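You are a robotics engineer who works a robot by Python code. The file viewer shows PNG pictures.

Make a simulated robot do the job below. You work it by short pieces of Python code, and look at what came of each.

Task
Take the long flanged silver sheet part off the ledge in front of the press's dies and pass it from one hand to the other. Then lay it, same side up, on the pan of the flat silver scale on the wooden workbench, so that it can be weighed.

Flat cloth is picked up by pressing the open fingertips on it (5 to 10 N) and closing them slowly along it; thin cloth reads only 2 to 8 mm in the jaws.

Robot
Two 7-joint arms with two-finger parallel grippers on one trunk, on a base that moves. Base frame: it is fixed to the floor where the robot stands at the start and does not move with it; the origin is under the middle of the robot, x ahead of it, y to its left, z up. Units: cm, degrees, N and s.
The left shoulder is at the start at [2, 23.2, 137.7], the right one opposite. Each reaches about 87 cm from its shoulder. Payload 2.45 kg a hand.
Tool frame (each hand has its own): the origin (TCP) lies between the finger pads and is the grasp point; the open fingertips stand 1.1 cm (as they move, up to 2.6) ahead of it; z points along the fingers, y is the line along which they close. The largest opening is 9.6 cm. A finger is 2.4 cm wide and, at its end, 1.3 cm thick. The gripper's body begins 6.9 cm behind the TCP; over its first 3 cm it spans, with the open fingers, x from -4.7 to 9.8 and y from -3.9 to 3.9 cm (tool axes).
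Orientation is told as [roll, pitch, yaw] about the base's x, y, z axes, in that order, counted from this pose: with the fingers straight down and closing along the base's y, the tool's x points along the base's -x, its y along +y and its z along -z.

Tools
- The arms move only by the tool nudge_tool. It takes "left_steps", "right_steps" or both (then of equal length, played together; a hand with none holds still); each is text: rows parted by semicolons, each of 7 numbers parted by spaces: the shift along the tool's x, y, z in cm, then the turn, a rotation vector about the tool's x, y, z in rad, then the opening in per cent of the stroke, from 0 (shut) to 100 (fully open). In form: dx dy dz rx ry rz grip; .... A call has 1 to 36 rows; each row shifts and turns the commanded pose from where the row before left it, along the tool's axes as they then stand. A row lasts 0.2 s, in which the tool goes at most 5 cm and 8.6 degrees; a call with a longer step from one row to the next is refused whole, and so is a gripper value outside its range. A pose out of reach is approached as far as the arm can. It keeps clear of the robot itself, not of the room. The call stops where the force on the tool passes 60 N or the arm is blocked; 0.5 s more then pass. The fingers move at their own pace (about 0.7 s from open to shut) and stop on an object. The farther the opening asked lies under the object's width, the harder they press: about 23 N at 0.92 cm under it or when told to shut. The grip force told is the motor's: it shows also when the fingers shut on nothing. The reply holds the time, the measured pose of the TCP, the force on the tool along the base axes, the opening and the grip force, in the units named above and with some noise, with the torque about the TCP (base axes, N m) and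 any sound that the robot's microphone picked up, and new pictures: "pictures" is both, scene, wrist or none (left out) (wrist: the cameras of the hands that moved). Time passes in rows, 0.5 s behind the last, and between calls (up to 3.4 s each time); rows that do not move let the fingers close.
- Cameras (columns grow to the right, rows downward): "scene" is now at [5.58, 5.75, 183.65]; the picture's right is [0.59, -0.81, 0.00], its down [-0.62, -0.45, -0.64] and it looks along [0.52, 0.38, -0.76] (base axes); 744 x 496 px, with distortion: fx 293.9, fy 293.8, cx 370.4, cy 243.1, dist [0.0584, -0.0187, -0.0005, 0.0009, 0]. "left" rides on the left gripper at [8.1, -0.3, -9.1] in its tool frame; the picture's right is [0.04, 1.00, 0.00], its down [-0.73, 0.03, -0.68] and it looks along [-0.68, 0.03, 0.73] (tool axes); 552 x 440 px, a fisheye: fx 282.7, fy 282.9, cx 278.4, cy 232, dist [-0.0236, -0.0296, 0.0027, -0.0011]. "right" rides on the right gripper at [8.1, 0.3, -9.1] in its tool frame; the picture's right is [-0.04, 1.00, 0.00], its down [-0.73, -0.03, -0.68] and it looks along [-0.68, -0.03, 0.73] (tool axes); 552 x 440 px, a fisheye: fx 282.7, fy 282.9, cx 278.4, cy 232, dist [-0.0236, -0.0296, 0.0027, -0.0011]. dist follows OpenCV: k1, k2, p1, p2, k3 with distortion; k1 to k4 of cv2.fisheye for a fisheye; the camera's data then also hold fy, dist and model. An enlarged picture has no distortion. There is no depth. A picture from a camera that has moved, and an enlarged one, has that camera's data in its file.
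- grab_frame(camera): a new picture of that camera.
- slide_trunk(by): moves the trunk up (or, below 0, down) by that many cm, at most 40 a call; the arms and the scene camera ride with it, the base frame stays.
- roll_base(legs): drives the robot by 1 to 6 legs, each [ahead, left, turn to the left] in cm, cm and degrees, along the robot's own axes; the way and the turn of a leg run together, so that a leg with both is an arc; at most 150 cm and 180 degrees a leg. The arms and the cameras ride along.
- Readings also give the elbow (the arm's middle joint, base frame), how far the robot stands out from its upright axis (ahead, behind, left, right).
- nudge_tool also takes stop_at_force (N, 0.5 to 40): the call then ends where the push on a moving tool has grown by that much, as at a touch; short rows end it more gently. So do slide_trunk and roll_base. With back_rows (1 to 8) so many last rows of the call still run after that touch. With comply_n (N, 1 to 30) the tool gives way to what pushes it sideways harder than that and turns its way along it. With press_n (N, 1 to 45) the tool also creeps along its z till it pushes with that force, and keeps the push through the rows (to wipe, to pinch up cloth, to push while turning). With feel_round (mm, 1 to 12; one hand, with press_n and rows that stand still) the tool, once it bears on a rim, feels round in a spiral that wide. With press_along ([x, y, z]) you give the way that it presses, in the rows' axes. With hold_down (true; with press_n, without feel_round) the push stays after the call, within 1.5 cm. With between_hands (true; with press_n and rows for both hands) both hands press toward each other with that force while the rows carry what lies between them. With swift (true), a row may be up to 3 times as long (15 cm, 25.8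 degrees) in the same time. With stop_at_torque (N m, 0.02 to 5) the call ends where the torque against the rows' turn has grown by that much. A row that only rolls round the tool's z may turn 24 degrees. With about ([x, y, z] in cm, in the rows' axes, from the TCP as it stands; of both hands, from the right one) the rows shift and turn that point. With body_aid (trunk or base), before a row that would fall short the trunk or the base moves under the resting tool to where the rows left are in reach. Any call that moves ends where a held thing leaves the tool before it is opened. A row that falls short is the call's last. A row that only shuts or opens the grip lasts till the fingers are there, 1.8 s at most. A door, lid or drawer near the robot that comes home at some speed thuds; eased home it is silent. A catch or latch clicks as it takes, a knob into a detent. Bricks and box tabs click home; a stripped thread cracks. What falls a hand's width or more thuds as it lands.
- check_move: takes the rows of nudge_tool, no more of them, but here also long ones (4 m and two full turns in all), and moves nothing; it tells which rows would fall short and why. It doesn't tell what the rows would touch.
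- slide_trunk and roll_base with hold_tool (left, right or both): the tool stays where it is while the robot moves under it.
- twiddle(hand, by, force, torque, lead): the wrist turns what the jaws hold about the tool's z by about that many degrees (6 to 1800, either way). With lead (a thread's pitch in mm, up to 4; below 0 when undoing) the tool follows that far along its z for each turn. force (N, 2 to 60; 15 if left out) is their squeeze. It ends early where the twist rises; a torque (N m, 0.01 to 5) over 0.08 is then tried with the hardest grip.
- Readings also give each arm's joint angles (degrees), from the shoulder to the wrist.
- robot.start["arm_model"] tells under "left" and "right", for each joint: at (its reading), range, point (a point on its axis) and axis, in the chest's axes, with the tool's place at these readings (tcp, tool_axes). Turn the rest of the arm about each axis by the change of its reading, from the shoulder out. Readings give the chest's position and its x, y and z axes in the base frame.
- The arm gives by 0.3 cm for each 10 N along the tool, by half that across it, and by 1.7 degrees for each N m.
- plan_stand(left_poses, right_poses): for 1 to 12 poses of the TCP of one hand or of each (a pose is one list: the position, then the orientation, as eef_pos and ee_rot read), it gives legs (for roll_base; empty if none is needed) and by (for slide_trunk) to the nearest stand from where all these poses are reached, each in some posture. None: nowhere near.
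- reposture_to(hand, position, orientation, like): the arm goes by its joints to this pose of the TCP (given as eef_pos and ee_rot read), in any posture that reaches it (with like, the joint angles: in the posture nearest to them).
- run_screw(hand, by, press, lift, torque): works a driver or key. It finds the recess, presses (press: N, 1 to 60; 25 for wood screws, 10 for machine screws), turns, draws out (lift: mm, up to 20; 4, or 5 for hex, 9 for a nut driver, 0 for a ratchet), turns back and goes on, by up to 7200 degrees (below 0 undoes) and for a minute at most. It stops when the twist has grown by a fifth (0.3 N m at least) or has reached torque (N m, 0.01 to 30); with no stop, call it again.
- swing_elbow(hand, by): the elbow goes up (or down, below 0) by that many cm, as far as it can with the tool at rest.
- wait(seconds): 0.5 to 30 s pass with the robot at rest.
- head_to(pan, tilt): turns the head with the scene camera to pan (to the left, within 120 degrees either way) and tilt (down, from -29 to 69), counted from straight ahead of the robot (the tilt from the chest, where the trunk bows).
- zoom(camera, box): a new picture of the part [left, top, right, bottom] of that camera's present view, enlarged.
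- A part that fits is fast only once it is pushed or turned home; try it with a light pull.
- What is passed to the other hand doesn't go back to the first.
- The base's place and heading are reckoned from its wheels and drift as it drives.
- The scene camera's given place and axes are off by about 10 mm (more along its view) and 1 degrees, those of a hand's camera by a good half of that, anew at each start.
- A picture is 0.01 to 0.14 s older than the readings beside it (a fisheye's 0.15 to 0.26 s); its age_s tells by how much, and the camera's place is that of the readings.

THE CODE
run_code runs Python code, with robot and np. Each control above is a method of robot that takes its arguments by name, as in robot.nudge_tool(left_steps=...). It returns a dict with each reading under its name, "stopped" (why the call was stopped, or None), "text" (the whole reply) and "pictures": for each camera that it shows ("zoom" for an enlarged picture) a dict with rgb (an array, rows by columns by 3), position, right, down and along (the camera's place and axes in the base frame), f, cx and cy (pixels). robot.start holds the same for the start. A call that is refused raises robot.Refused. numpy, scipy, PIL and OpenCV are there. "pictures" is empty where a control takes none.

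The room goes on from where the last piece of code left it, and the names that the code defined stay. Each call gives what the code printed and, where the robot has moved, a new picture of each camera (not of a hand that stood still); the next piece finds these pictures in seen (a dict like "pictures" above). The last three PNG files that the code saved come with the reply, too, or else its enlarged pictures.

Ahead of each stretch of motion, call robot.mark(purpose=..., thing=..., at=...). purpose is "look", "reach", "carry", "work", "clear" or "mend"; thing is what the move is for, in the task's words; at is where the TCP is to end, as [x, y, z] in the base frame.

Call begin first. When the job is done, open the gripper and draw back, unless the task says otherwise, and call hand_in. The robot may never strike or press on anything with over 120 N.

Request:
begin()

```text
The code runs in /workdir/runs/start0.
t: 0.0
left_eef_pos: [36.98, 50.23, 118.45]
left_ee_rot: [0.0, -0.1, 0.1]
left_ft_force: [-1.2, 0.4, 0.0]
left_ft_torque: [0.0, -0.03, 0.02]
left_gripper_width: 9.6
left_gripper_force: 0.0
left_joint angles: [-12.9, 95.5, 11.7, 108.0, 94.5, -87.0, 19.2]
left_elbow: [5.86, 57.33, 140.79]
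right_eef_pos: [37.97, 5.13, 100.01]
right_ee_rot: [-0.1, 0.1, 0.0]
right_ft_force: [0.0, -0.2, -0.2]
right_ft_torque: [0.02, -0.02, -0.02]
right_gripper_width: 9.6
right_gripper_force: 0.1
right_joint angles: [31.8, -0.7, -52.1, 96.9, 27.0, -115.4, 60.1]
right_elbow: [21.87, -20.58, 109.68]
trunk travel left (down, up): [-54.4, 2.3]
robot x, y, heading: [-0.02, 0.17, 0.0]
stands out: [43.1, 28.9, 64.4, 29.5]
chest position: [0.29, 0.51, 137.56]
chest axes: [[1.0, 0.0, -0.003], [0.0, 1.0, -0.0035], [0.003, 0.0035, 1.0]]
head pan, tilt: [35.8, 49.6]
at 0 s; pictures: scene, right, left
```

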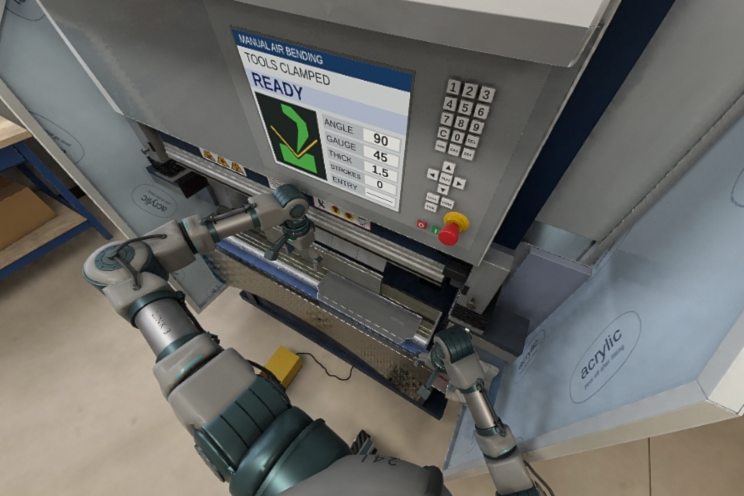

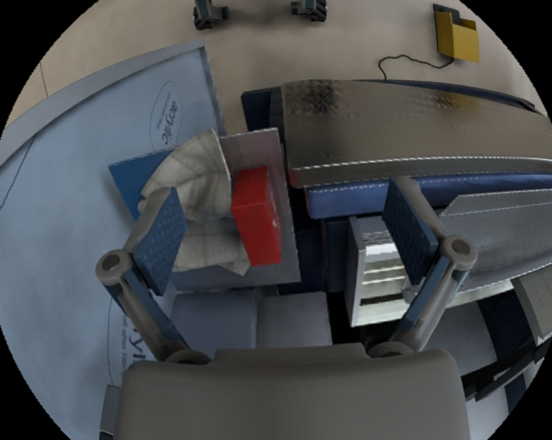

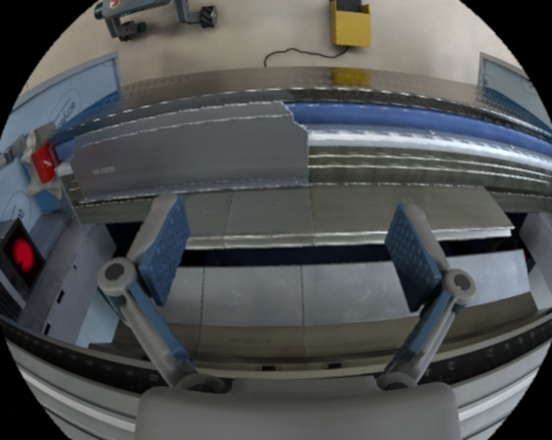

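```python
print(robot.start.keys())
for k,v in robot.start.items():
    if k not in ('pictures','text'): print(k, v)
for k,p in robot.start['pictures'].items():
    print(k, {a:(b if a!='rgb' else b.shape) for a,b in p.items()})
z=robot.zoom(camera='scene', box=[280,230,480,380])
print({a:(b if a!='rgb' else b.shape) for a,b in z['pictures']['zoom'].items()})
z2=robot.zoom(camera='left', box=[40,60,360,260])
z3=robot.zoom(camera='right', box=[330,130,552,340])
```

```text
dict_keys(['stopped', 'text', 't', 'left_eef_pos', 'left_ee_rot', 'left_ft_force', 'left_ft_torque', 'left_gripper_width', 'left_gripper_force', 'left_joint angles', 'left_elbow', 'right_eef_pos', 'right_ee_rot', 'right_ft_force', 'right_ft_torque', 'right_gripper_width', 'right_gripper_force', 'right_joint angles', 'right_elbow', 'trunk travel left (down, up)', 'robot x, y, heading', 'stands out', 'chest position', 'chest axes', 'head pan, tilt', 'pictures', 'arm_model'])
stopped None
t 0.0
left_eef_pos [36.98, 50.23, 118.45]
left_ee_rot [0.0, -0.1, 0.1]
left_ft_force [-1.2, 0.4, 0.0]
left_ft_torque [0.0, -0.03, 0.02]
left_gripper_width 9.6
left_gripper_force 0.0
left_joint angles [-12.9, 95.5, 11.7, 108.0, 94.5, -87.0, 19.2]
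left_elbow [5.86, 57.33, 140.79]
right_eef_pos [37.97, 5.13, 100.01]
right_ee_rot [-0.1, 0.1, 0.0]
right_ft_force [0.0, -0.2, -0.2]
right_ft_torque [0.02, -0.02, -0.02]
right_gripper_width 9.6
right_gripper_force 0.1
right_joint angles [31.8, -0.7, -52.1, 96.9, 27.0, -115.4, 60.1]
right_elbow [21.87, -20.58, 109.68]
trunk travel left (down, up) [-54.4, 2.3]
robot x, y, heading [-0.02, 0.17, 0.0]
stands out [43.1, 28.9, 64.4, 29.5]
chest position [0.29, 0.51, 137.56]
chest axes [[1.0, 0.0, -0.003], [0.0, 1.0, -0.0035], [0.003, 0.0035, 1.0]]
head pan, tilt [35.8, 49.6]
arm_model {'left': {'at': [-12.94, 95.54, 11.7, 108.04, 94.53, -87.03, 19.16], 'range': [[-66.0, 170.0], [-23.0, 147.0], [-147.0, 147.0], [2.0, 144.0], [-164.0, 164.0], [-115.0, 115.0], [-172.0, 172.0]], 'point': [[1.63, 15.66, 0.18], [1.63, 22.76, 0.21], [1.85, 33.0, 1.21], [5.4, 56.85, 3.5], [15.97, 56.39, 3.26], [36.31, 49.36, 2.2], [36.33, 49.39, -3.3]], 'axis': [[0.0, -1.0, -0.0035], [0.9752, 0.0008, -0.2213], [-0.0213, -0.995, -0.0976], [-0.018, 0.098, -0.995], [-0.9438, 0.3267, 0.0492], [-0.3275, -0.9448, -0.0077], [-0.005, -0.0064, 1.0]], 'slides': [False, False, False, False, False, False, False], 'tcp': [36.41, 49.49, -18.46], 'tool_axes': [[-1.0, -0.0007, -0.005], [-0.0007, 1.0, 0.0064], [0.005, 0.0064, -1.0]]}, 'right': {'at': [31.8, -0.68, -52.14, 96.94, 26.99, -115.39, 60.12], 'range': [[-66.0, 170.0], [-23.0, 147.0], [-147.0, 147.0], [2.0, 144.0], [-164.0, 164.0], [-115.0, 115.0], [-172.0, 172.0]], 'point': [[1.63, -16.62, 0.07], [1.63, -23.72, 0.04], [7.08, -23.57, -8.69], [21.36, -20.81, -28.05], [27.69, -12.56, -26.07], [37.34, 4.25, -16.69], [37.37, 4.29, -22.19]], 'axis': [[0.0, -1.0, -0.0035], [-0.8484, 0.0018, -0.5293], [0.5293, 0.0148, -0.8483], [0.6737, -0.6151, 0.4096], [0.448, 0.7808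, 0.4355], [0.8671, -0.4982, 0.0012], [0.0047, 0.0059, -1.0]], 'slides': [False, False, False, False, False, False, False], 'tcp': [37.44, 4.38, -37.35], 'tool_axes': [[-1.0, 0.0, -0.0047], [0.0, 1.0, 0.0059], [0.0047, 0.0059, -1.0]]}}
scene {'position': array([  5.58,   5.75, 183.65]), 'right': array([ 0.5852, -0.8109,  0.0013]), 'down': array([-0.6193, -0.448 , -0.6448]), 'along': array([ 0.5234,  0.3766, -0.7644]), 'f': 293.9, 'cx': 370.4, 'cy': 243.1, 'fy': 293.8, 'dist': array([ 0.0584, -0.0187, -0.0005,  0.0009,  0.    ]), 'model': 'radial', 'age_s': 0.095, 'rgb': (496, 744, 3)}
right {'position': array([ 29.9 ,   5.36, 108.86]), 'right': array([ 0.0398,  0.9992, -0.0023]), 'down': array([ 0.7345, -0.0278,  0.678 ]), 'along': array([ 0.6774, -0.0287, -0.735 ]), 'f': 282.7, 'cx': 278.4, 'cy': 232.0, 'fy': 282.9, 'dist': array([-0.0236, -0.0296,  0.0027, -0.0011]), 'model': 'fisheye', 'age_s': 0.194, 'rgb': (440, 552, 3)}
left {'position': array([ 28.88,  49.9 , 127.55]), 'right': array([-0.0401,  0.9992, -0.0021]), 'down': array([0.735 , 0.031 , 0.6773]), 'along': array([ 0.6769,  0.0257, -0.7357]), 'f': 282.7, 'cx': 278.4, 'cy': 232.0, 'fy': 282.9, 'dist': array([-0.0236, -0.0296,  0.0027, -0.0011]), 'model': 'fisheye', 'age_s': 0.218, 'rgb': (440, 552, 3)}
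{'position': array([  5.58,   5.75, 183.65]), 'right': array([ 0.5852, -0.8109,  0.0013]), 'down': array([-0.6193, -0.448 , -0.6448]), 'along': array([ 0.5234,  0.3766, -0.7644]), 'f': 989.5, 'cx': 340.5, 'cy': 44.1, 'age_s': 0.095, 'rgb': (500, 744, 3)}
at 0 s; pictures: 002_zoom.png, 003_zoom.png, 004_zoom.png
```

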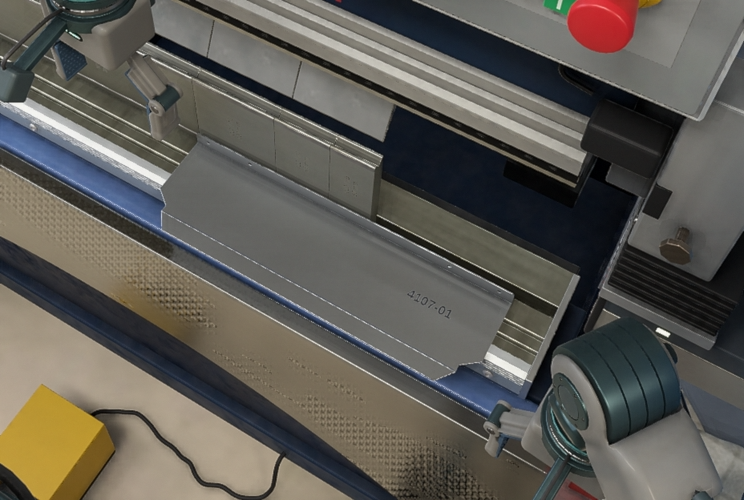

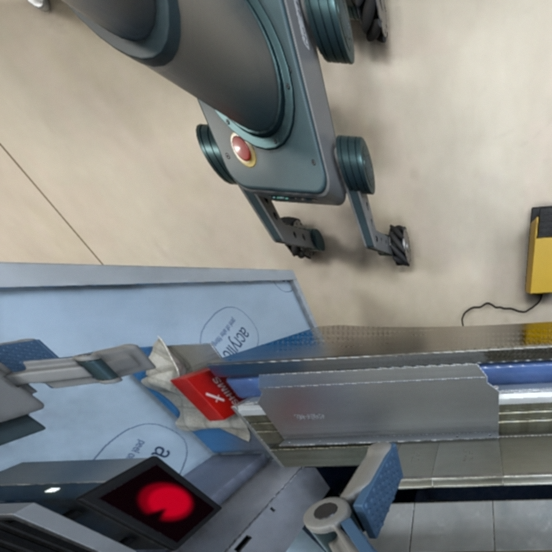

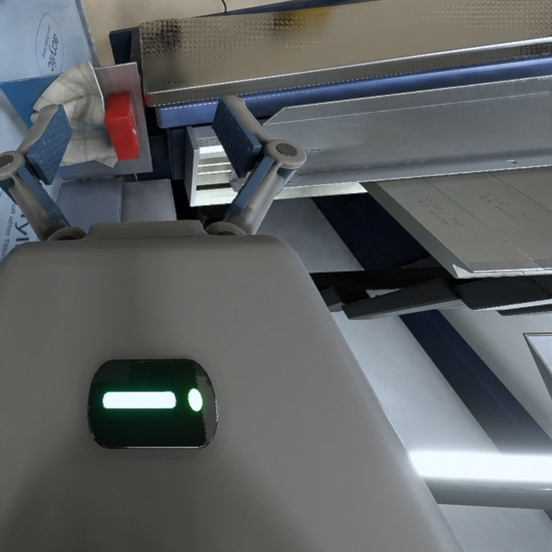

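```python
import cv2, json
from PIL import Image
from scipy.spatial.transform import Rotation as Rot
def ray(p,u,v):
    x=(u-p['cx'])/p['f']; y=(v-p['cy'])/p.get('fy',p['f'])
    if 'dist' in p and p.get('model')=='fisheye':
        K=np.array([[p['f'],0,p['cx']],[0,p.get('fy',p['f']),p['cy']],[0,0,1.]])
        r=np.hypot(x,y); th=r
        k=p['dist']
        for i in range(30):
            f=th*(1+k[0]*th**2+k[1]*th**4+k[2]*th**6+k[3]*th**8)-r
            df=1+3*k[0]*th**2+5*k[1]*th**4+7*k[2]*th**6+9*k[3]*th**8
            th-=f/df
        d=np.array([np.sin(th)*x/max(r,1e-9),np.sin(th)*y/max(r,1e-9),np.cos(th)])
    elif 'dist' in p and p['dist'] is not None:
        K=np.array([[p['f'],0,p['cx']],[0,p.get('fy',p['f']),p['cy']],[0,0,1.]])
        q=cv2.undistortPointsIter(np.array([[[u,v]]],float),K,np.array(p['dist']),None,None,(3,100,1e-9))[0,0]
        d=np.array([q[0],q[1],1.])
    else: d=np.array([x,y,1.])
    w=d[0]*np.array(p['right'])+d[1]*np.array(p['down'])+d[2]*np.array(p['along'])
    return np.array(p['position'],float), w/np.linalg.norm(w)
def proj(p,P):
    P=np.array(P,float)-p['position']
    c=np.array([P@p['right'],P@p['down'],P@p['along']])
    fy=p.get('fy',p['f'])
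    if p.get('model')=='fisheye':
        r=np.hypot(c[0],c[1]); th=np.arctan2(r,c[2]); k=p['dist']
        td=th*(1+k[0]*th**2+k[1]*th**4+k[2]*th**6+k[3]*th**8)
        return np.array([p['cx']+p['f']*td*c[0]/r,p['cy']+fy*td*c[1]/r])
    x,y=c[0]/c[2],c[1]/c[2]
    if 'dist' in p and p['dist'] is not None:
        k1,k2,p1,p2,k3=p['dist']; r2=x*x+y*y; s=1+k1*r2+k2*r2*r2+k3*r2**3
        x,y=x*s+2*p1*x*y+p2*(r2+2*x*x), y*s+p1*(r2+2*y*y)+2*p2*x*y
    return np.array([p['cx']+p['f']*x,p['cy']+fy*y])
def onz(p,u,v,z):
    o,d=ray(p,u,v); return o+d*(z-o[2])/d[2]
def tri(obs):
    A=np.zeros((3,3));b=np.zeros(3);rs=[]
    for p,u,v in obs:
        o,d=ray(p,u,v); M=np.eye(3)-np.outer(d,d); A+=M;b+=M@o; rs.append((o,M))
    X=np.linalg.solve(A,b)
    return X,[round(float(np.linalg.norm(M@(X-o))),2) for o,M in rs]
np.set_printoptions(precision=2,suppress=True,linewidth=160)
S0=robot.start['pictures']
Z={}
def zoom(name,cam,box):
    Z[name]=robot.zoom(camera=cam,box=box)['pictures']['zoom']; return Z[name]
zoom('sL','scene',[305,255,385,315])
zoom('sR','scene',[375,295,455,355])
zoom('lL','left',[240,80,340,200])
```

```text
at 0 s; pictures: 005_zoom.png, 006_zoom.png, 007_zoom.png
```

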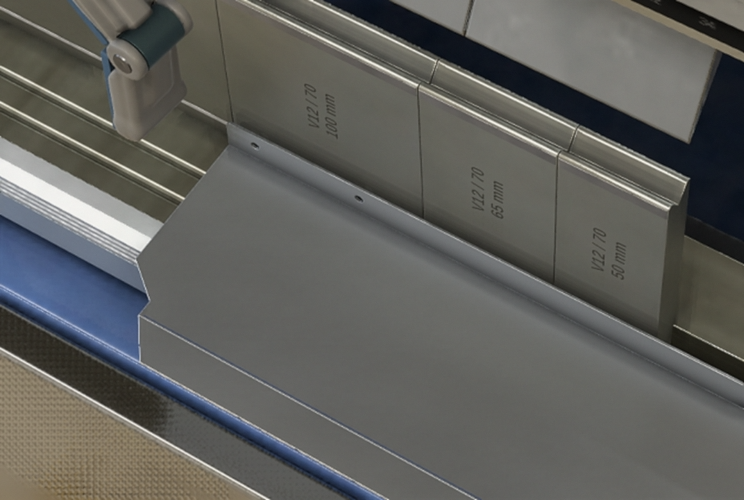

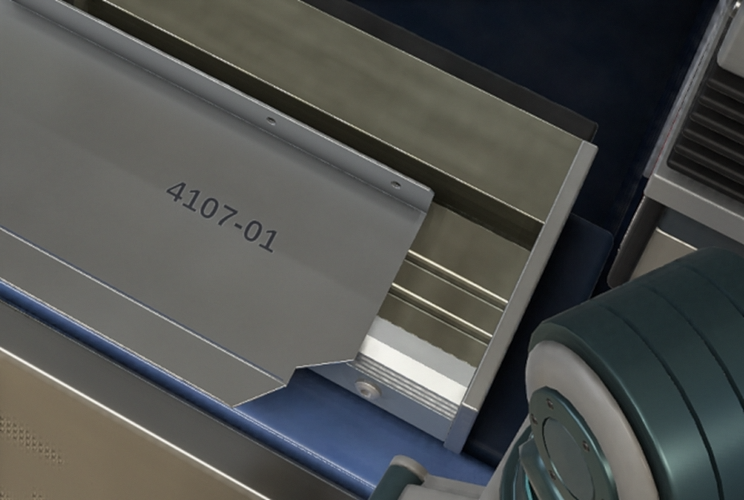

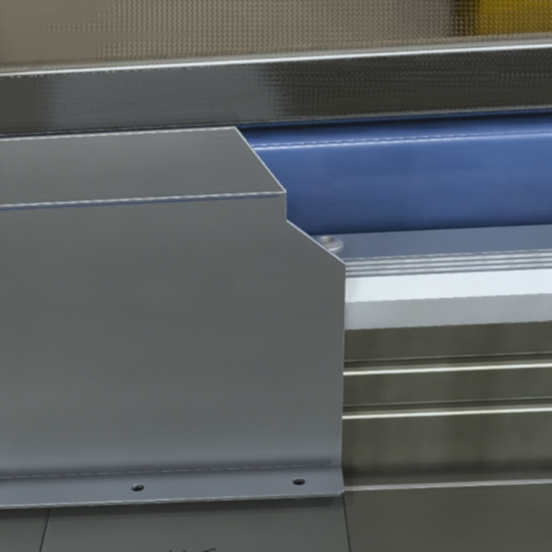

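```python
pts={'hole1':((255,146),(299,482)),'hole2':((359,198),(138,487)),'rtop':((228,122),(343,494)),'rbase':((228,147),(342,466)),'ch1':((137,260),(345,263)),'ch2':((149,300),(287,220)),'f1':((139,316),(286,191)),'f2':((140,361),(236,127))}
for k,(a,b) in pts.items():
    print(k,*tri([(Z['sL'],*a),(Z['lL'],*b)]))
zoom('rR','right',[400,160,552,320])
zoom('lR','left',[50,90,170,220])
zoom('lM','left',[130,70,330,220])
```

```text
hole1 [47.04 52.65 96.77] [1.25, 1.25]
hole2 [47.84 47.52 96.2 ] [1.2, 1.2]
rtop [46.82 53.92 97.76] [1.24, 1.24]
rbase [46.77 54.04 95.99] [1.34, 1.34]
ch1 [41.07 54.06 93.71] [1.23, 1.23]
ch2 [39.91 52.26 93.63] [1.2, 1.2]
f1 [39.22 52.23 93.22] [1.19, 1.19]
f2 [37.64 50.73 93.02] [1.12, 1.12]
at 0 s; pictures: 008_zoom.png, 009_zoom.png, 010_zoom.png
```

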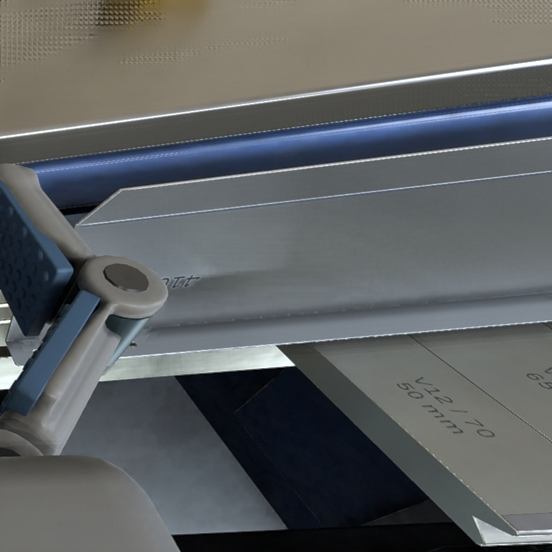

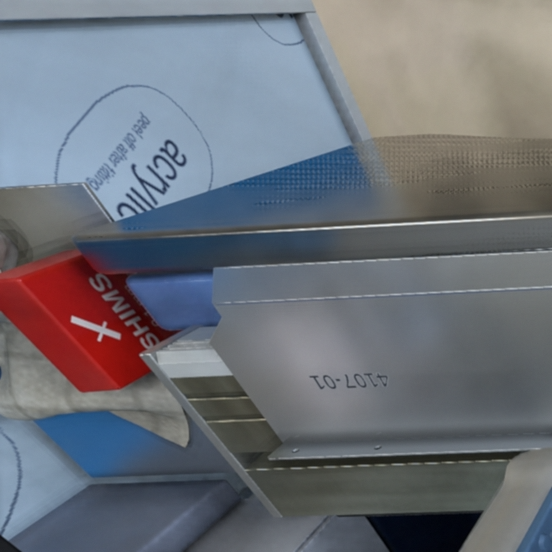

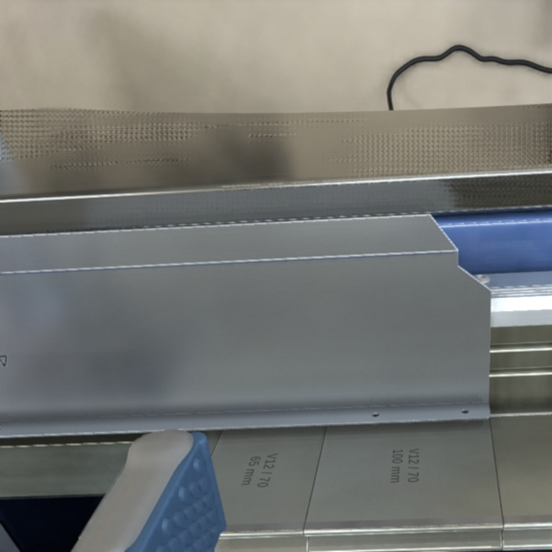

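```python
zoom('sLG','scene',[250,200,350,280])
zoom('sRG','scene',[390,310,510,420])
zoom('sPed','scene',[230,320,380,420])
```

```text
at 0 s; pictures: 011_zoom.png, 012_zoom.png, 013_zoom.png
```

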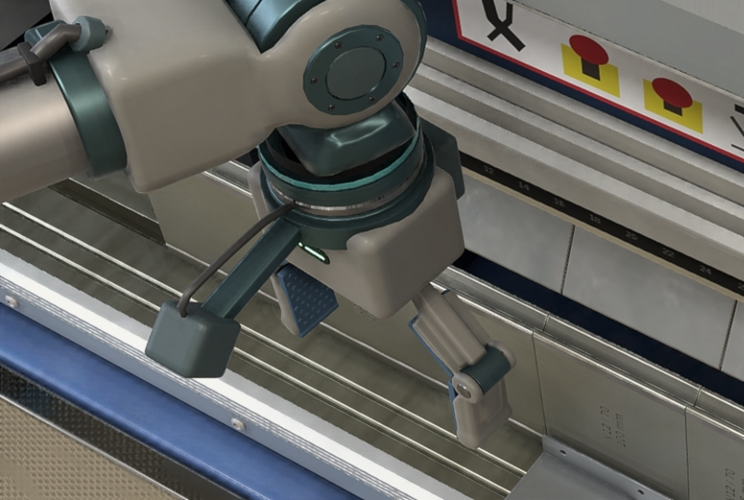

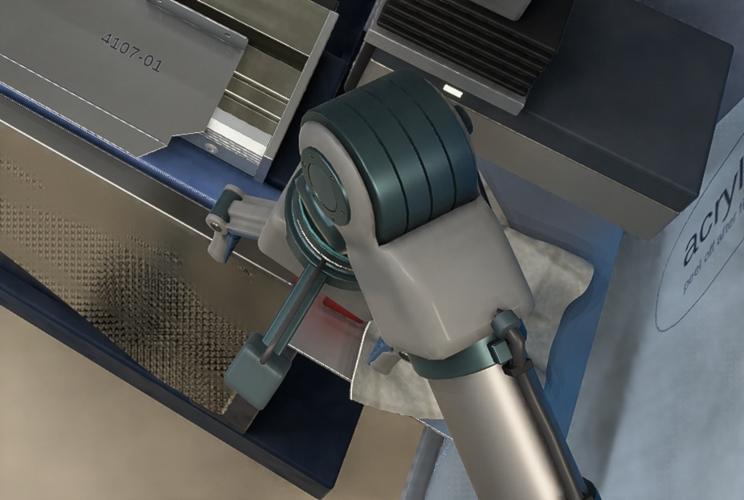

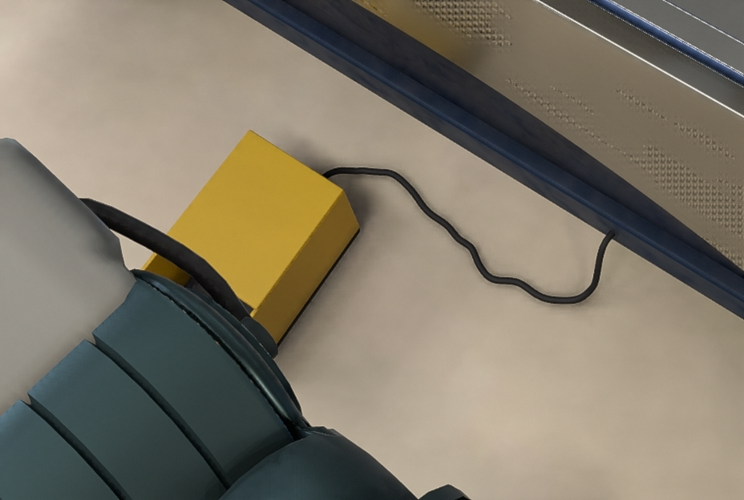

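```python
zoom('lPed','left',[255,0,385,80])
zoom('rPed','right',[370,0,490,90])
zoom('rEnd','right',[290,170,460,340])
```

```text
at 0 s; pictures: 014_zoom.png, 015_zoom.png, 016_zoom.png
```

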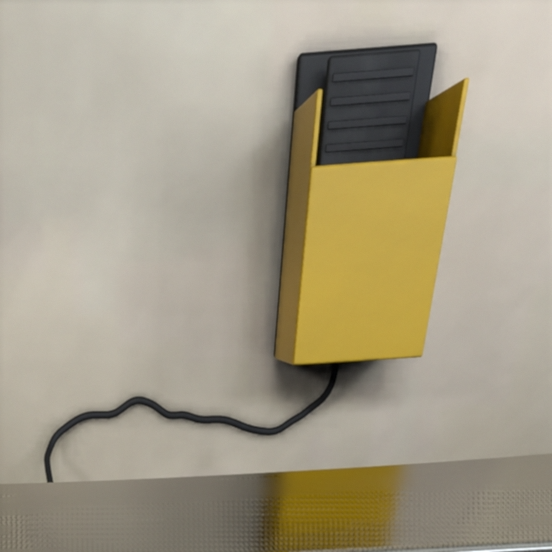

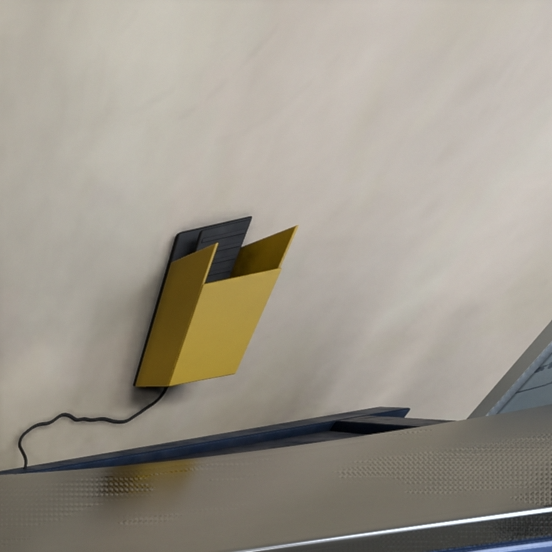

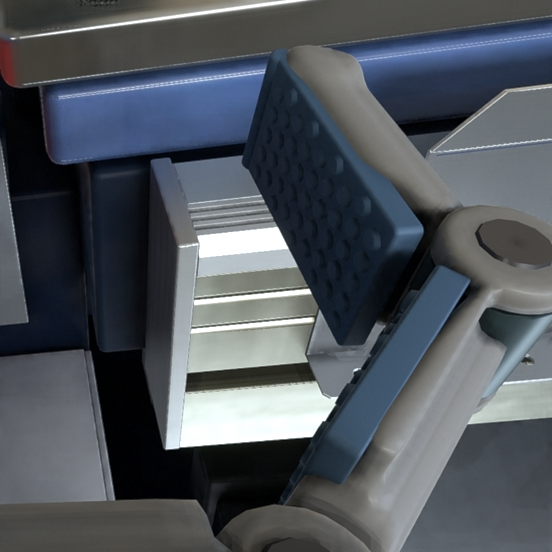

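```python
from scipy.optimize import least_squares
OBS={
'hole1':[('sL',255,146),('lL',299,482),('lM',465,412)],
'hole2':[('sL',359,198),('lL',138,487),('lM',375,415)],
'rtopL':[('sL',228,122),('lL',343,494)],
'rbaseL':[('sL',228,147),('lL',342,466)],
'ch1L':[('sL',137,260),('lL',345,263)],
'ch2L':[('sL',149,300),('lL',287,220)],
'f1L':[('sL',139,316),('lL',286,191)],
'f2L':[('sL',140,361),('lL',236,127)],
'f2R':[('sR',233,406),('lR',214,267),('rEnd',507,89),('rR',122,188)],
'f1R':[('sR',287,384),('lR',216,302),('rEnd',429,153),('rR',76,224)],
'ch2R':[('sR',296,368),('lR',221,317)],
'ch1R':[('sR',353,361),('lR',212,341)],
'rtopR':[('sR',433,192),('lR',268,458)],
'rbaseR':[('sR',424,214),('lR',281,442),('rEnd',306,356)],
'hole3':[('sR',396,185),('lR',297,452)],
'hole4':[('sR',271,121),('lR',378,448),('rEnd',529,361),('rR',134,344)],
'P1':[('sPed',250,130),('lPed',423,356),('rPed',235,374)],
'P2':[('sPed',342,190),('lPed',294,364),('rPed',168,386)],
'P3':[('sPed',252,314),('lPed',315,167),('rPed',205,283)],
'P4':[('sPed',360,228),('lPed',275,356),('rPed',135,386)],
'P5':[('lPed',455,156),('rPed',279,268)],
'P6':[('lPed',467,78),('rPed',297,226)],
'P7':[('lPed',321,89),('rPed',217,243)],
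'endcap_back':[('sR',597,148),('rEnd',165,450)],
}
CAM={'s':'scene','l':'left','r':'right'}
def camcorr(p,d):
    # d: shift in camera axes (cm) and rotation vector in camera axes (deg)
    R=np.array([p['right'],p['down'],p['along']]).T
    q=dict(p); q['position']=np.array(p['position'])+R@d[:3]
    R2=R@Rot.from_rotvec(np.radians(d[3:])).as_matrix()
    q['right'],q['down'],q['along']=R2.T
    return q
SIG={'s':np.array([.8,.8,1.2,.8,.8,.8]),'l':np.array([.4,.4,.6,.45,.45,.45]),'r':np.array([.4,.4,.6,.45,.45,.45])}
def BA(OBS,extra=None,verbose=True,pxs=1.5):
    names=list(OBS)
    X0=[tri([(Z[n],u,v) for n,u,v in OBS[k]])[0] for k in names]
    def unpack(x):
        D={c:x[6*i:6*i+6] for i,c in enumerate('slr')}
        return D,{k:x[18+3*i:21+3*i] for i,k in enumerate(names)}
    def res(x):
        D,P=unpack(x); r=[D[c]/SIG[c] for c in 'slr']
        C={}
        for k in names:
            for n,u,v in OBS[k]:
                if n not in C: C[n]=camcorr(Z[n],D[n[0]])
                r.append((proj(C[n],P[k])-[u,v])/pxs)
        if extra: r.append(np.array(extra(P,D)))
        return np.concatenate(r)
    s=least_squares(res,np.concatenate([np.zeros(18)]+X0),loss='soft_l1',f_scale=2.)
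    D,P=unpack(s.x)
    cov=np.linalg.pinv(s.jac.T@s.jac); sd=np.sqrt(np.diag(cov))
    if verbose:
        for i,c in enumerate('slr'): print(c,D[c],sd[6*i:6*i+6])
        for i,k in enumerate(names):
            print(k,P[k],'sd',sd[18+3*i:21+3*i],[np.round(proj(camcorr(Z[n],D[n[0]]),P[k])-[u,v],1).tolist() for n,u,v in OBS[k]])
    return D,P
for n in Z: print(n,Z[n]['along'],Z[n]['f'],Z[n]['cx'],Z[n]['cy'])
D,P=BA(OBS)
```

```text
sL [ 0.52  0.38 -0.76] 2455.9 583.5 -99.1
sR [ 0.52  0.38 -0.76] 2469.1 -0.1 -433.6
lL [ 0.68  0.03 -0.74] 1098.5 222.8 676.6
rR [ 0.68 -0.03 -0.73] 404.7 -187.1 250.8
lR [ 0.68  0.03 -0.74] 595.2 793.1 535.7
lM [ 0.68  0.03 -0.74] 610.2 422.7 519.6
sLG [ 0.52  0.38 -0.76] 1840.1 809.5 269.2
sRG [ 0.52  0.38 -0.76] 1361.8 9.0 -305.9
sPed [ 0.52  0.38 -0.76] 1477.1 696.0 -377.9
lPed [ 0.68  0.03 -0.74] 799.3 91.3 1018.3
rPed [ 0.68 -0.03 -0.73] 312.0 -117.3 668.9
rEnd [ 0.68 -0.03 -0.73] 703.5 -29.0 197.2
s [-1.03 -0.61 -1.51  0.7   1.23 -0.35] [0.5  0.56 0.89 0.33 0.31 0.33]
l [-0.32 -0.35  0.19  0.29  0.32 -0.19] [0.4  0.33 0.45 0.32 0.37 0.33]
r [0.13 0.27 0.3  0.24 0.16 0.68] [0.37 0.34 0.47 0.33 0.37 0.37]
hole1 [48.79 53.07 95.28] sd [0.51 0.48 0.57] [[0.0, -0.1], [-0.0, 0.2], [0.0, -0.4]]
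hole2 [49.32 47.62 95.2 ] sd [0.5  0.44 0.54] [[-0.3, 1.2], [-0.1, 1.0], [0.5, -0.2]]
rtopL [48.72 54.5  96.  ] sd [0.52 0.49 0.58] [[0.0, -0.1], [-0.0, -0.1]]
rbaseL [48.63 54.58 94.3 ] sd [0.52 0.5  0.6 ] [[0.5, -2.4], [-0.3, -1.6]]
ch1L [41.73 53.87 94.16] sd [0.47 0.48 0.6 ] [[-0.1, 0.1], [-0.0, 0.1]]
ch2L [40.45 51.99 94.39] sd [0.46 0.46 0.58] [[0.1, -0.1], [0.0, -0.1]]
f1L [39.7  51.91 94.19] sd [0.45 0.46 0.58] [[0.2, -0.2], [0.0, -0.2]]
f2L [38.03 50.36 94.28] sd [0.44 0.45 0.57] [[-0.3, 0.3], [-0.1, 0.2]]
f2R [41.11 18.91 93.7 ] sd [0.44 0.35 0.53] [[-0.4, 1.7], [0.6, 0.1], [0.4, 0.5], [-0.5, 0.8]]
f1R [43.14 17.72 93.65] sd [0.45 0.35 0.53] [[-0.2, -0.2], [-0.5, 1.5], [-0.2, -1.2], [0.3, 0.7]]
ch2R [43.83 17.74 93.82] sd [0.46 0.35 0.54] [[0.1, -0.2], [0.0, -0.4]]
ch1R [45.44 16.12 93.59] sd [0.47 0.36 0.55] [[0.0, -0.1], [0.0, -0.1]]
rtopR [52.46 16.81 95.5 ] sd [0.51 0.36 0.54] [[-0.1, 0.3], [0.1, 0.6]]
rbaseR [52.27 16.76 93.97] sd [0.51 0.36 0.54] [[1.7, 0.1], [-0.1, 0.8], [1.3, -1.1]]
hole3 [52.3  18.25 94.76] sd [0.51 0.36 0.54] [[0.3, -0.7], [-0.1, -1.2]]
hole4 [51.66 23.78 94.93] sd [0.5  0.35 0.53] [[-0.9, -0.2], [-0.2, -0.7], [-0.4, -0.0], [-0.3, 1.0]]
P1 [32.53 86.72 11.45] sd [0.79 1.5  2.63] [[-1.1, 0.3], [-0.7, 0.5], [0.2, 0.2]]
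P2 [33.86 72.64 11.46] sd [0.77 1.21 2.54] [[1.0, 0.8], [0.7, 0.3], [0.8, -0.1]]
P3 [18.52 71.55 10.63] sd [0.75 1.15 2.39] [[1.2, -1.2], [0.7, -1.7], [-1.0, 0.5]]
P4 [33.83 72.54 -1.14] sd [0.83 1.31 3.01] [[-0.3, 0.7], [-0.1, 1.0], [0.6, -0.5]]
P5 [17.22 85.27 10.52] sd [0.8  1.47 2.66] [[-0.0, -0.2], [0.1, 0.3]]
P6 [12.18 84.67 10.38] sd [0.84 1.45 2.65] [[0.0, 0.2], [-0.1, -0.4]]
P7 [13.52 70.9  10.47] sd [0.79 1.15 2.49] [[0.0, 0.1], [-0.0, -0.2]]
endcap_back [58.92 12.51 94.01] sd [0.59 0.39 0.56] [[-0.9, -0.2], [-0.9, 0.3]]
at 0 s; pictures: none, as the robot has not moved
```

```python
robot.mark(purpose='look', thing='flat silver scale on the wooden workbench', at=[36.98,50.23,118.45])
r=robot.head_to(pan=105,tilt=35)
print(r['text'])
H1=r['pictures']['scene']
```

```text
t: 1.8
left_eef_pos: [37.0, 50.23, 118.45]
left_ee_rot: [-0.1, 0.0, 0.1]
left_ft_force: [-0.2, 0.0, 0.5]
left_ft_torque: [0.0, 0.03, 0.02]
left_gripper_width: 9.6
left_gripper_force: 0.0
left_joint angles: [-13.2, 95.8, 11.7, 107.9, 94.8, -86.8, 19.1]
left_elbow: [5.93, 57.25, 140.97]
right_eef_pos: [37.99, 5.09, 100.02]
right_ee_rot: [-0.1, 0.1, 0.0]
right_ft_force: [-0.9, 0.7, -0.4]
right_ft_torque: [-0.02, -0.01, 0.03]
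right_gripper_width: 9.6
right_gripper_force: 0.1
right_joint angles: [31.9, -0.7, -52.1, 96.9, 27.0, -115.4, 60.1]
right_elbow: [21.71, -20.38, 109.59]
trunk travel left (down, up): [-54.4, 2.3]
robot x, y, heading: [-0.02, 0.17, 0.0]
stands out: [43.2, 28.9, 64.4, 29.5]
chest position: [0.27, 0.51, 137.56]
chest axes: [[1.0, 0.0, -0.0029], [0.0, 1.0, -0.0035], [0.0029, 0.0035, 1.0]]
head pan, tilt: [104.9, 35.1]
at 2 s; pictures: scene
```

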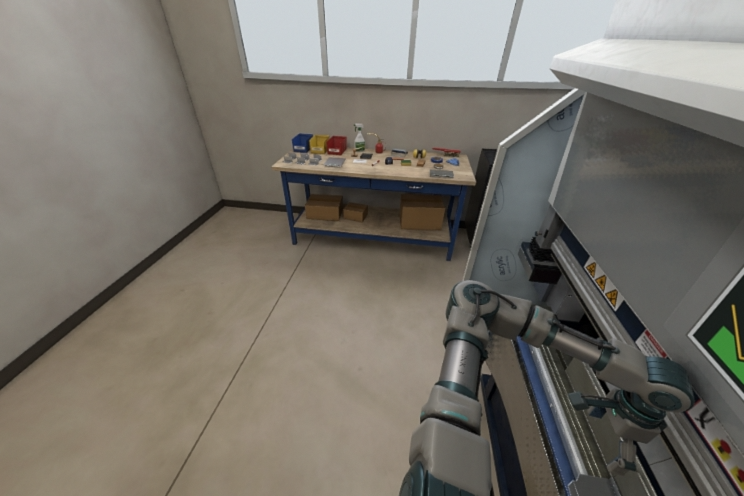

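```python
zoom('sB','scene',[265,110,485,270])
zoom('sB1','scene',[400,135,480,190])
zoom('sB2','scene',[275,130,385,190])
```

```text
at 2 s; pictures: 019_zoom.png, 020_zoom.png, 021_zoom.png
```

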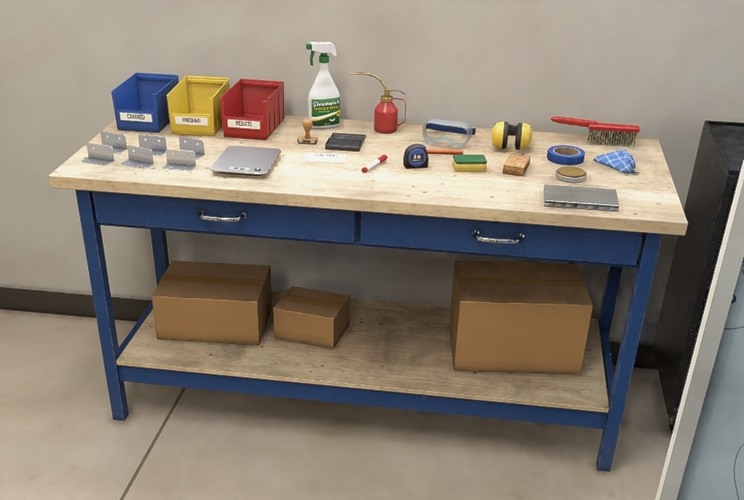

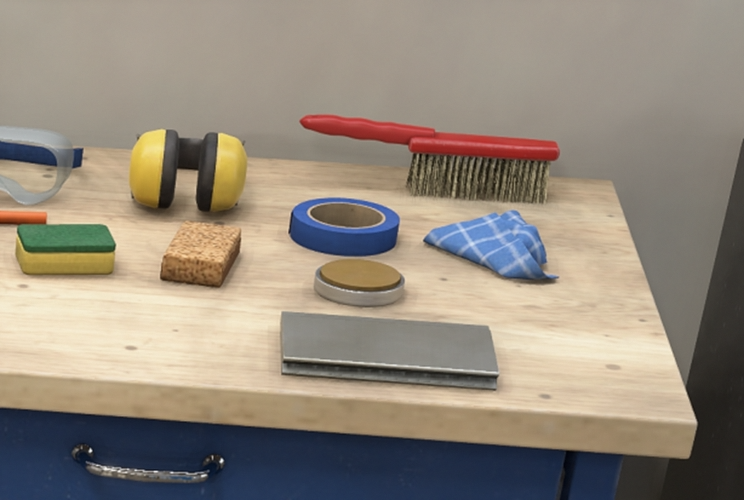

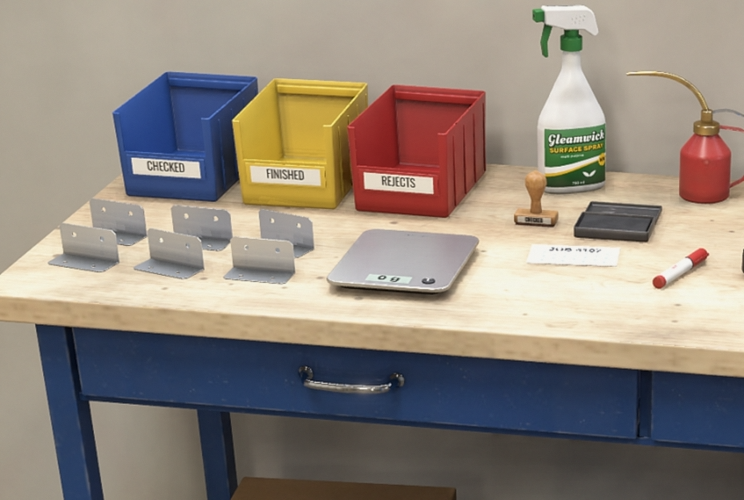

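```python
cB=camcorr(Z['sB'],D['s']); cB2=camcorr(Z['sB2'],D['s'])
fl=onz(cB,119,420,0); fr=onz(cB,604,471,0); print('legs',fl,fr, np.degrees(np.arctan2(*(fr-fl)[[1,0]])))
for z in (80,85,88,90,92):
    print(z,'corners',onz(cB,50,175,z),onz(cB,687,222,z),onz(cB,657,140,z), 'legtop',onz(cB,86,192,z-4),onz(cB,652,234,z-4))
for z in (88,92):
  print('scale',[onz(cB2,*q,z) for q in [(325,280),(445,290),(480,236),(364,229)]])
  print('brk',[onz(cB2,*q,z-2) for q in [(223,279),(282,284),(295,272),(313,250)]])
  print('bin',[onz(cB2,*q,z-2) for q in [(356,210),(447,217)]],'stamp',onz(cB2,535,225,z-2),'paper',onz(cB2,528,263,z-2),'pen',onz(cB2,658,286,z-2))
zoom('sB3','scene',[315,150,355,177])
# guard door
cH=camcorr(H1,D['s'])
c0=camcorr(S0['scene'],D['s'])
print(H1['position'])
```

```text
legs [-149.2   249.23    0.  ] [ 17.5  264.12   0.  ] 5.105192587992768
80 corners [-171.19  268.03   80.  ] [ 28.14 285.12  80.  ] [ 20.59 361.7   80.  ] legtop [-158.55  266.99   76.  ] [ 18.79 282.9   76.  ]
85 corners [-163.45  255.98   85.  ] [ 26.61 272.28  85.  ] [ 19.41 345.3   85.  ] legtop [-151.65  255.43   81.  ] [ 17.73 270.62  81.  ]
88 corners [-158.8   248.76   88.  ] [ 25.69 264.58  88.  ] [ 18.7  335.46  88.  ] legtop [-147.52  248.49   84.  ] [ 17.09 263.25  84.  ]
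90 corners [-155.71  243.94   90.  ] [ 25.07 259.44  90.  ] [ 18.22 328.9   90.  ] legtop [-144.76  243.86   86.  ] [ 16.67 258.34  86.  ]
92 corners [-152.61  239.12   92.  ] [ 24.46 254.31  92.  ] [ 17.75 322.33  92.  ] legtop [-142.    239.24   88.  ] [ 16.24 253.43  88.  ]
scale [array([-115.01,  266.87,   88.  ]), array([-97.4 , 267.82,  88.  ]), array([-99.8 , 291.11,  88.  ]), array([-117.56,  289.2 ,   88.  ])]
brk [array([-131.46,  268.32,   86.  ]), array([-122.52,  268.78,   86.  ]), array([-122.65,  273.96,   86.  ]), array([-123.72,  283.63,   86.  ])]
bin [array([-124.29,  303.07,   86.  ]), array([-109.45,  303.9 ,   86.  ])] stamp [-95.13 304.13  86.  ] paper [-91.15 287.25  86.  ] pen [-70.29 283.21  86.  ]
scale [array([-110.57,  256.51,   92.  ]), array([-93.68, 257.42,  92.  ]), array([-95.98, 279.77,  92.  ]), array([-113.03,  277.93,   92.  ])]
brk [array([-126.47,  258.1 ,   90.  ]), array([-117.88,  258.54,   90.  ]), array([-118.  ,  263.53,   90.  ]), array([-119.03,  272.81,   90.  ])]
bin [array([-119.58,  291.48,   90.  ]), array([-105.33,  292.28,   90.  ])] stamp [-91.57 292.5   90.  ] paper [-87.74 276.28  90.  ] pen [-67.71 272.4   90.  ]
[ -4.09  10.35 186.06]
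at 2 s; pictures: 022_zoom.png
```

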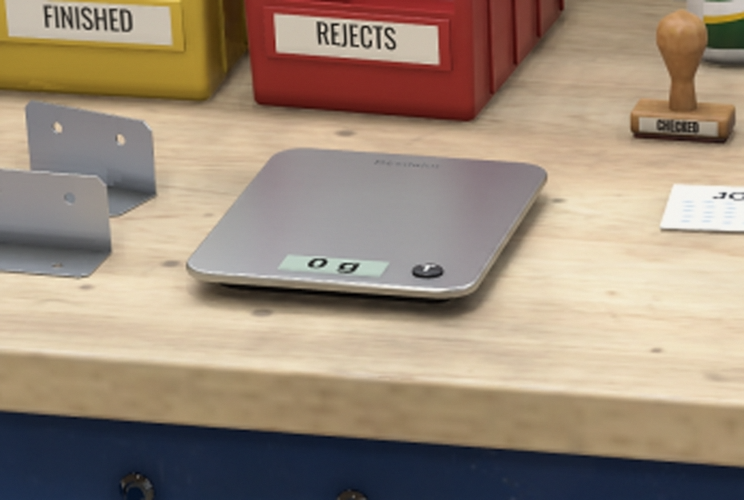

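```python
C={n:camcorr(Z[n],D[n[0]]) for n in Z}
# press axis direction from long lines
def line_normal(c,a,b):
    return np.cross(ray(c,*a)[1],ray(c,*b)[1])
for nm,c,a,b in [('chk hl lM','lM',(0,202),(552,176)),('chk hl sR','sR',(0,350),(310,499)),('die base','lL',(345,491),(552,481)),('partfront lM','lM',(0,237),(430,214))]:
    n=line_normal(C[c],a,b); d=np.cross(n,[0,0,1]); d/=np.linalg.norm(d); d*=np.sign(d[1]); print(nm,np.degrees(np.arctan2(-d[0],d[1])))
th=np.radians(5.4); nU=np.array([np.cos(th),np.sin(th),0]); aV=np.array([-np.sin(th),np.cos(th),0])
def uvz(p): return np.array([p@nU,p@aV,p[2]])
for k in P: print(k,uvz(P[k]))
def sec(obs):
    A=np.zeros((2,2));b=np.zeros(2);rs=[]
    for n,u,v in obs:
        o,d=ray(C[n],u,v); o=np.array([o@nU,o[2]]); d=np.array([d@nU,d[2]]); d/=np.linalg.norm(d)
        M=np.eye(2)-np.outer(d,d);A+=M;b+=M@o;rs.append((o,M))
    X=np.linalg.solve(A,b); return X,[round(float(np.linalg.norm(M@(X-o))),2) for o,M in rs]
for nm,o in {'chk hl':[('lL',500,48),('sR',100,397),('rEnd',200,15)],'chk rear':[('lL',500,113),('sR',200,411),('rEnd',200,65)],
 'blue hl':[('lL',500,131),('sR',300,456),('rEnd',150,87)],'holder bottom':[('lL',500,227),('sR',400,420),('rEnd',200,158)],
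 'holder face top':[('lL',500,252),('sR',400,391),('rEnd',220,200)],'white start':[('lL',500,270),('sR',400,372),('rEnd',220,229)],'white end':[('lL',500,295),('sR',400,354),('rEnd',220,253)],
 'band2 end':[('lL',500,324),('sR',400,330),('rEnd',220,274)],'groove1':[('lL',500,364),('sR',450,315),('rEnd',250,293)],'groove2':[('lL',500,408),('sR',450,273),('rEnd',250,323)]}.items():
    print(nm,*sec(o))
for nm,o in {'cap top':[('sR',464,406),('rEnd',197,243)],'cap bot':[('sR',447,449),('rEnd',170,160)],'die top':[('sL',670,208),('rR',474,520)],'punch':[('sL',691,143),('rR',0,0)][:1]*1}.items():
    if len(o)>1:
        X,e=tri([(C[n],u,v) for n,u,v in o]); print(nm,uvz(X),e)
im=Image.fromarray(Z['sR']['rgb']).crop((200,280,520,500)).resize((1280,880),Image.LANCZOS); im.save('a.png')
im=Image.fromarray(Z['rEnd']['rgb']).crop((0,0,400,400)).resize((1000,1000),Image.LANCZOS); im.save('b.png')
```

```text
chk hl lM 5.081244459066258
chk hl sR 9.211077462903067
die base 5.913828568140503
partfront lM 5.501227328370744
hole1 [53.57 48.25 95.28]
hole2 [53.59 42.77 95.2 ]
rtopL [53.64 49.68 96.  ]
rbaseL [53.55 49.77 94.3 ]
ch1L [46.61 49.7  94.16]
ch2L [45.16 47.95 94.39]
f1L [44.4  47.94 94.19]
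f2L [42.6  46.56 94.28]
f2R [42.71 14.95 93.7 ]
f1R [44.62 13.58 93.65]
ch2R [45.3  13.53 93.82]
ch1R [46.76 11.77 93.59]
rtopR [53.81 11.8  95.5 ]
rbaseR [53.62 11.77 93.97]
hole3 [53.79 13.25 94.76]
hole4 [53.66 18.81 94.93]
P1 [40.55 83.28 11.45]
P2 [40.55 69.13 11.46]
P3 [25.17 69.49 10.63]
P4 [40.51 69.04 -1.14]
P5 [25.17 83.27 10.52]
P6 [20.1  83.15 10.38]
P7 [20.13 69.32 10.47]
endcap_back [59.84  6.91 94.01]
chk hl [42.32 88.78] [0.05, 0.1, 0.05]
chk rear [44.06 88.79] [0.07, 0.11, 0.04]
blue hl [44.42 89.13] [0.15, 0.22, 0.07]
holder bottom [47.37 89.67] [0.08, 0.09, 0.01]
holder face top [47.39 91.86] [0.02, 0.03, 0.0]
white start [47.52 93.04] [0.0, 0.0, 0.0]
white end [48.   93.62] [0.07, 0.08, 0.0]
band2 end [48.85 93.77] [0.1, 0.11, 0.0]
groove1 [50.53 93.34] [0.03, 0.03, 0.0]
groove2 [52.08 93.46] [0.03, 0.03, 0.0]
cap top [47.14  7.39 93.89] [0.01, 0.01]
cap bot [46.93  7.36 90.13] [0.01, 0.01]
die top [ 54.95  28.33 103.92] [0.15, 0.15]
at 2 s; pictures: a.png, b.png
```

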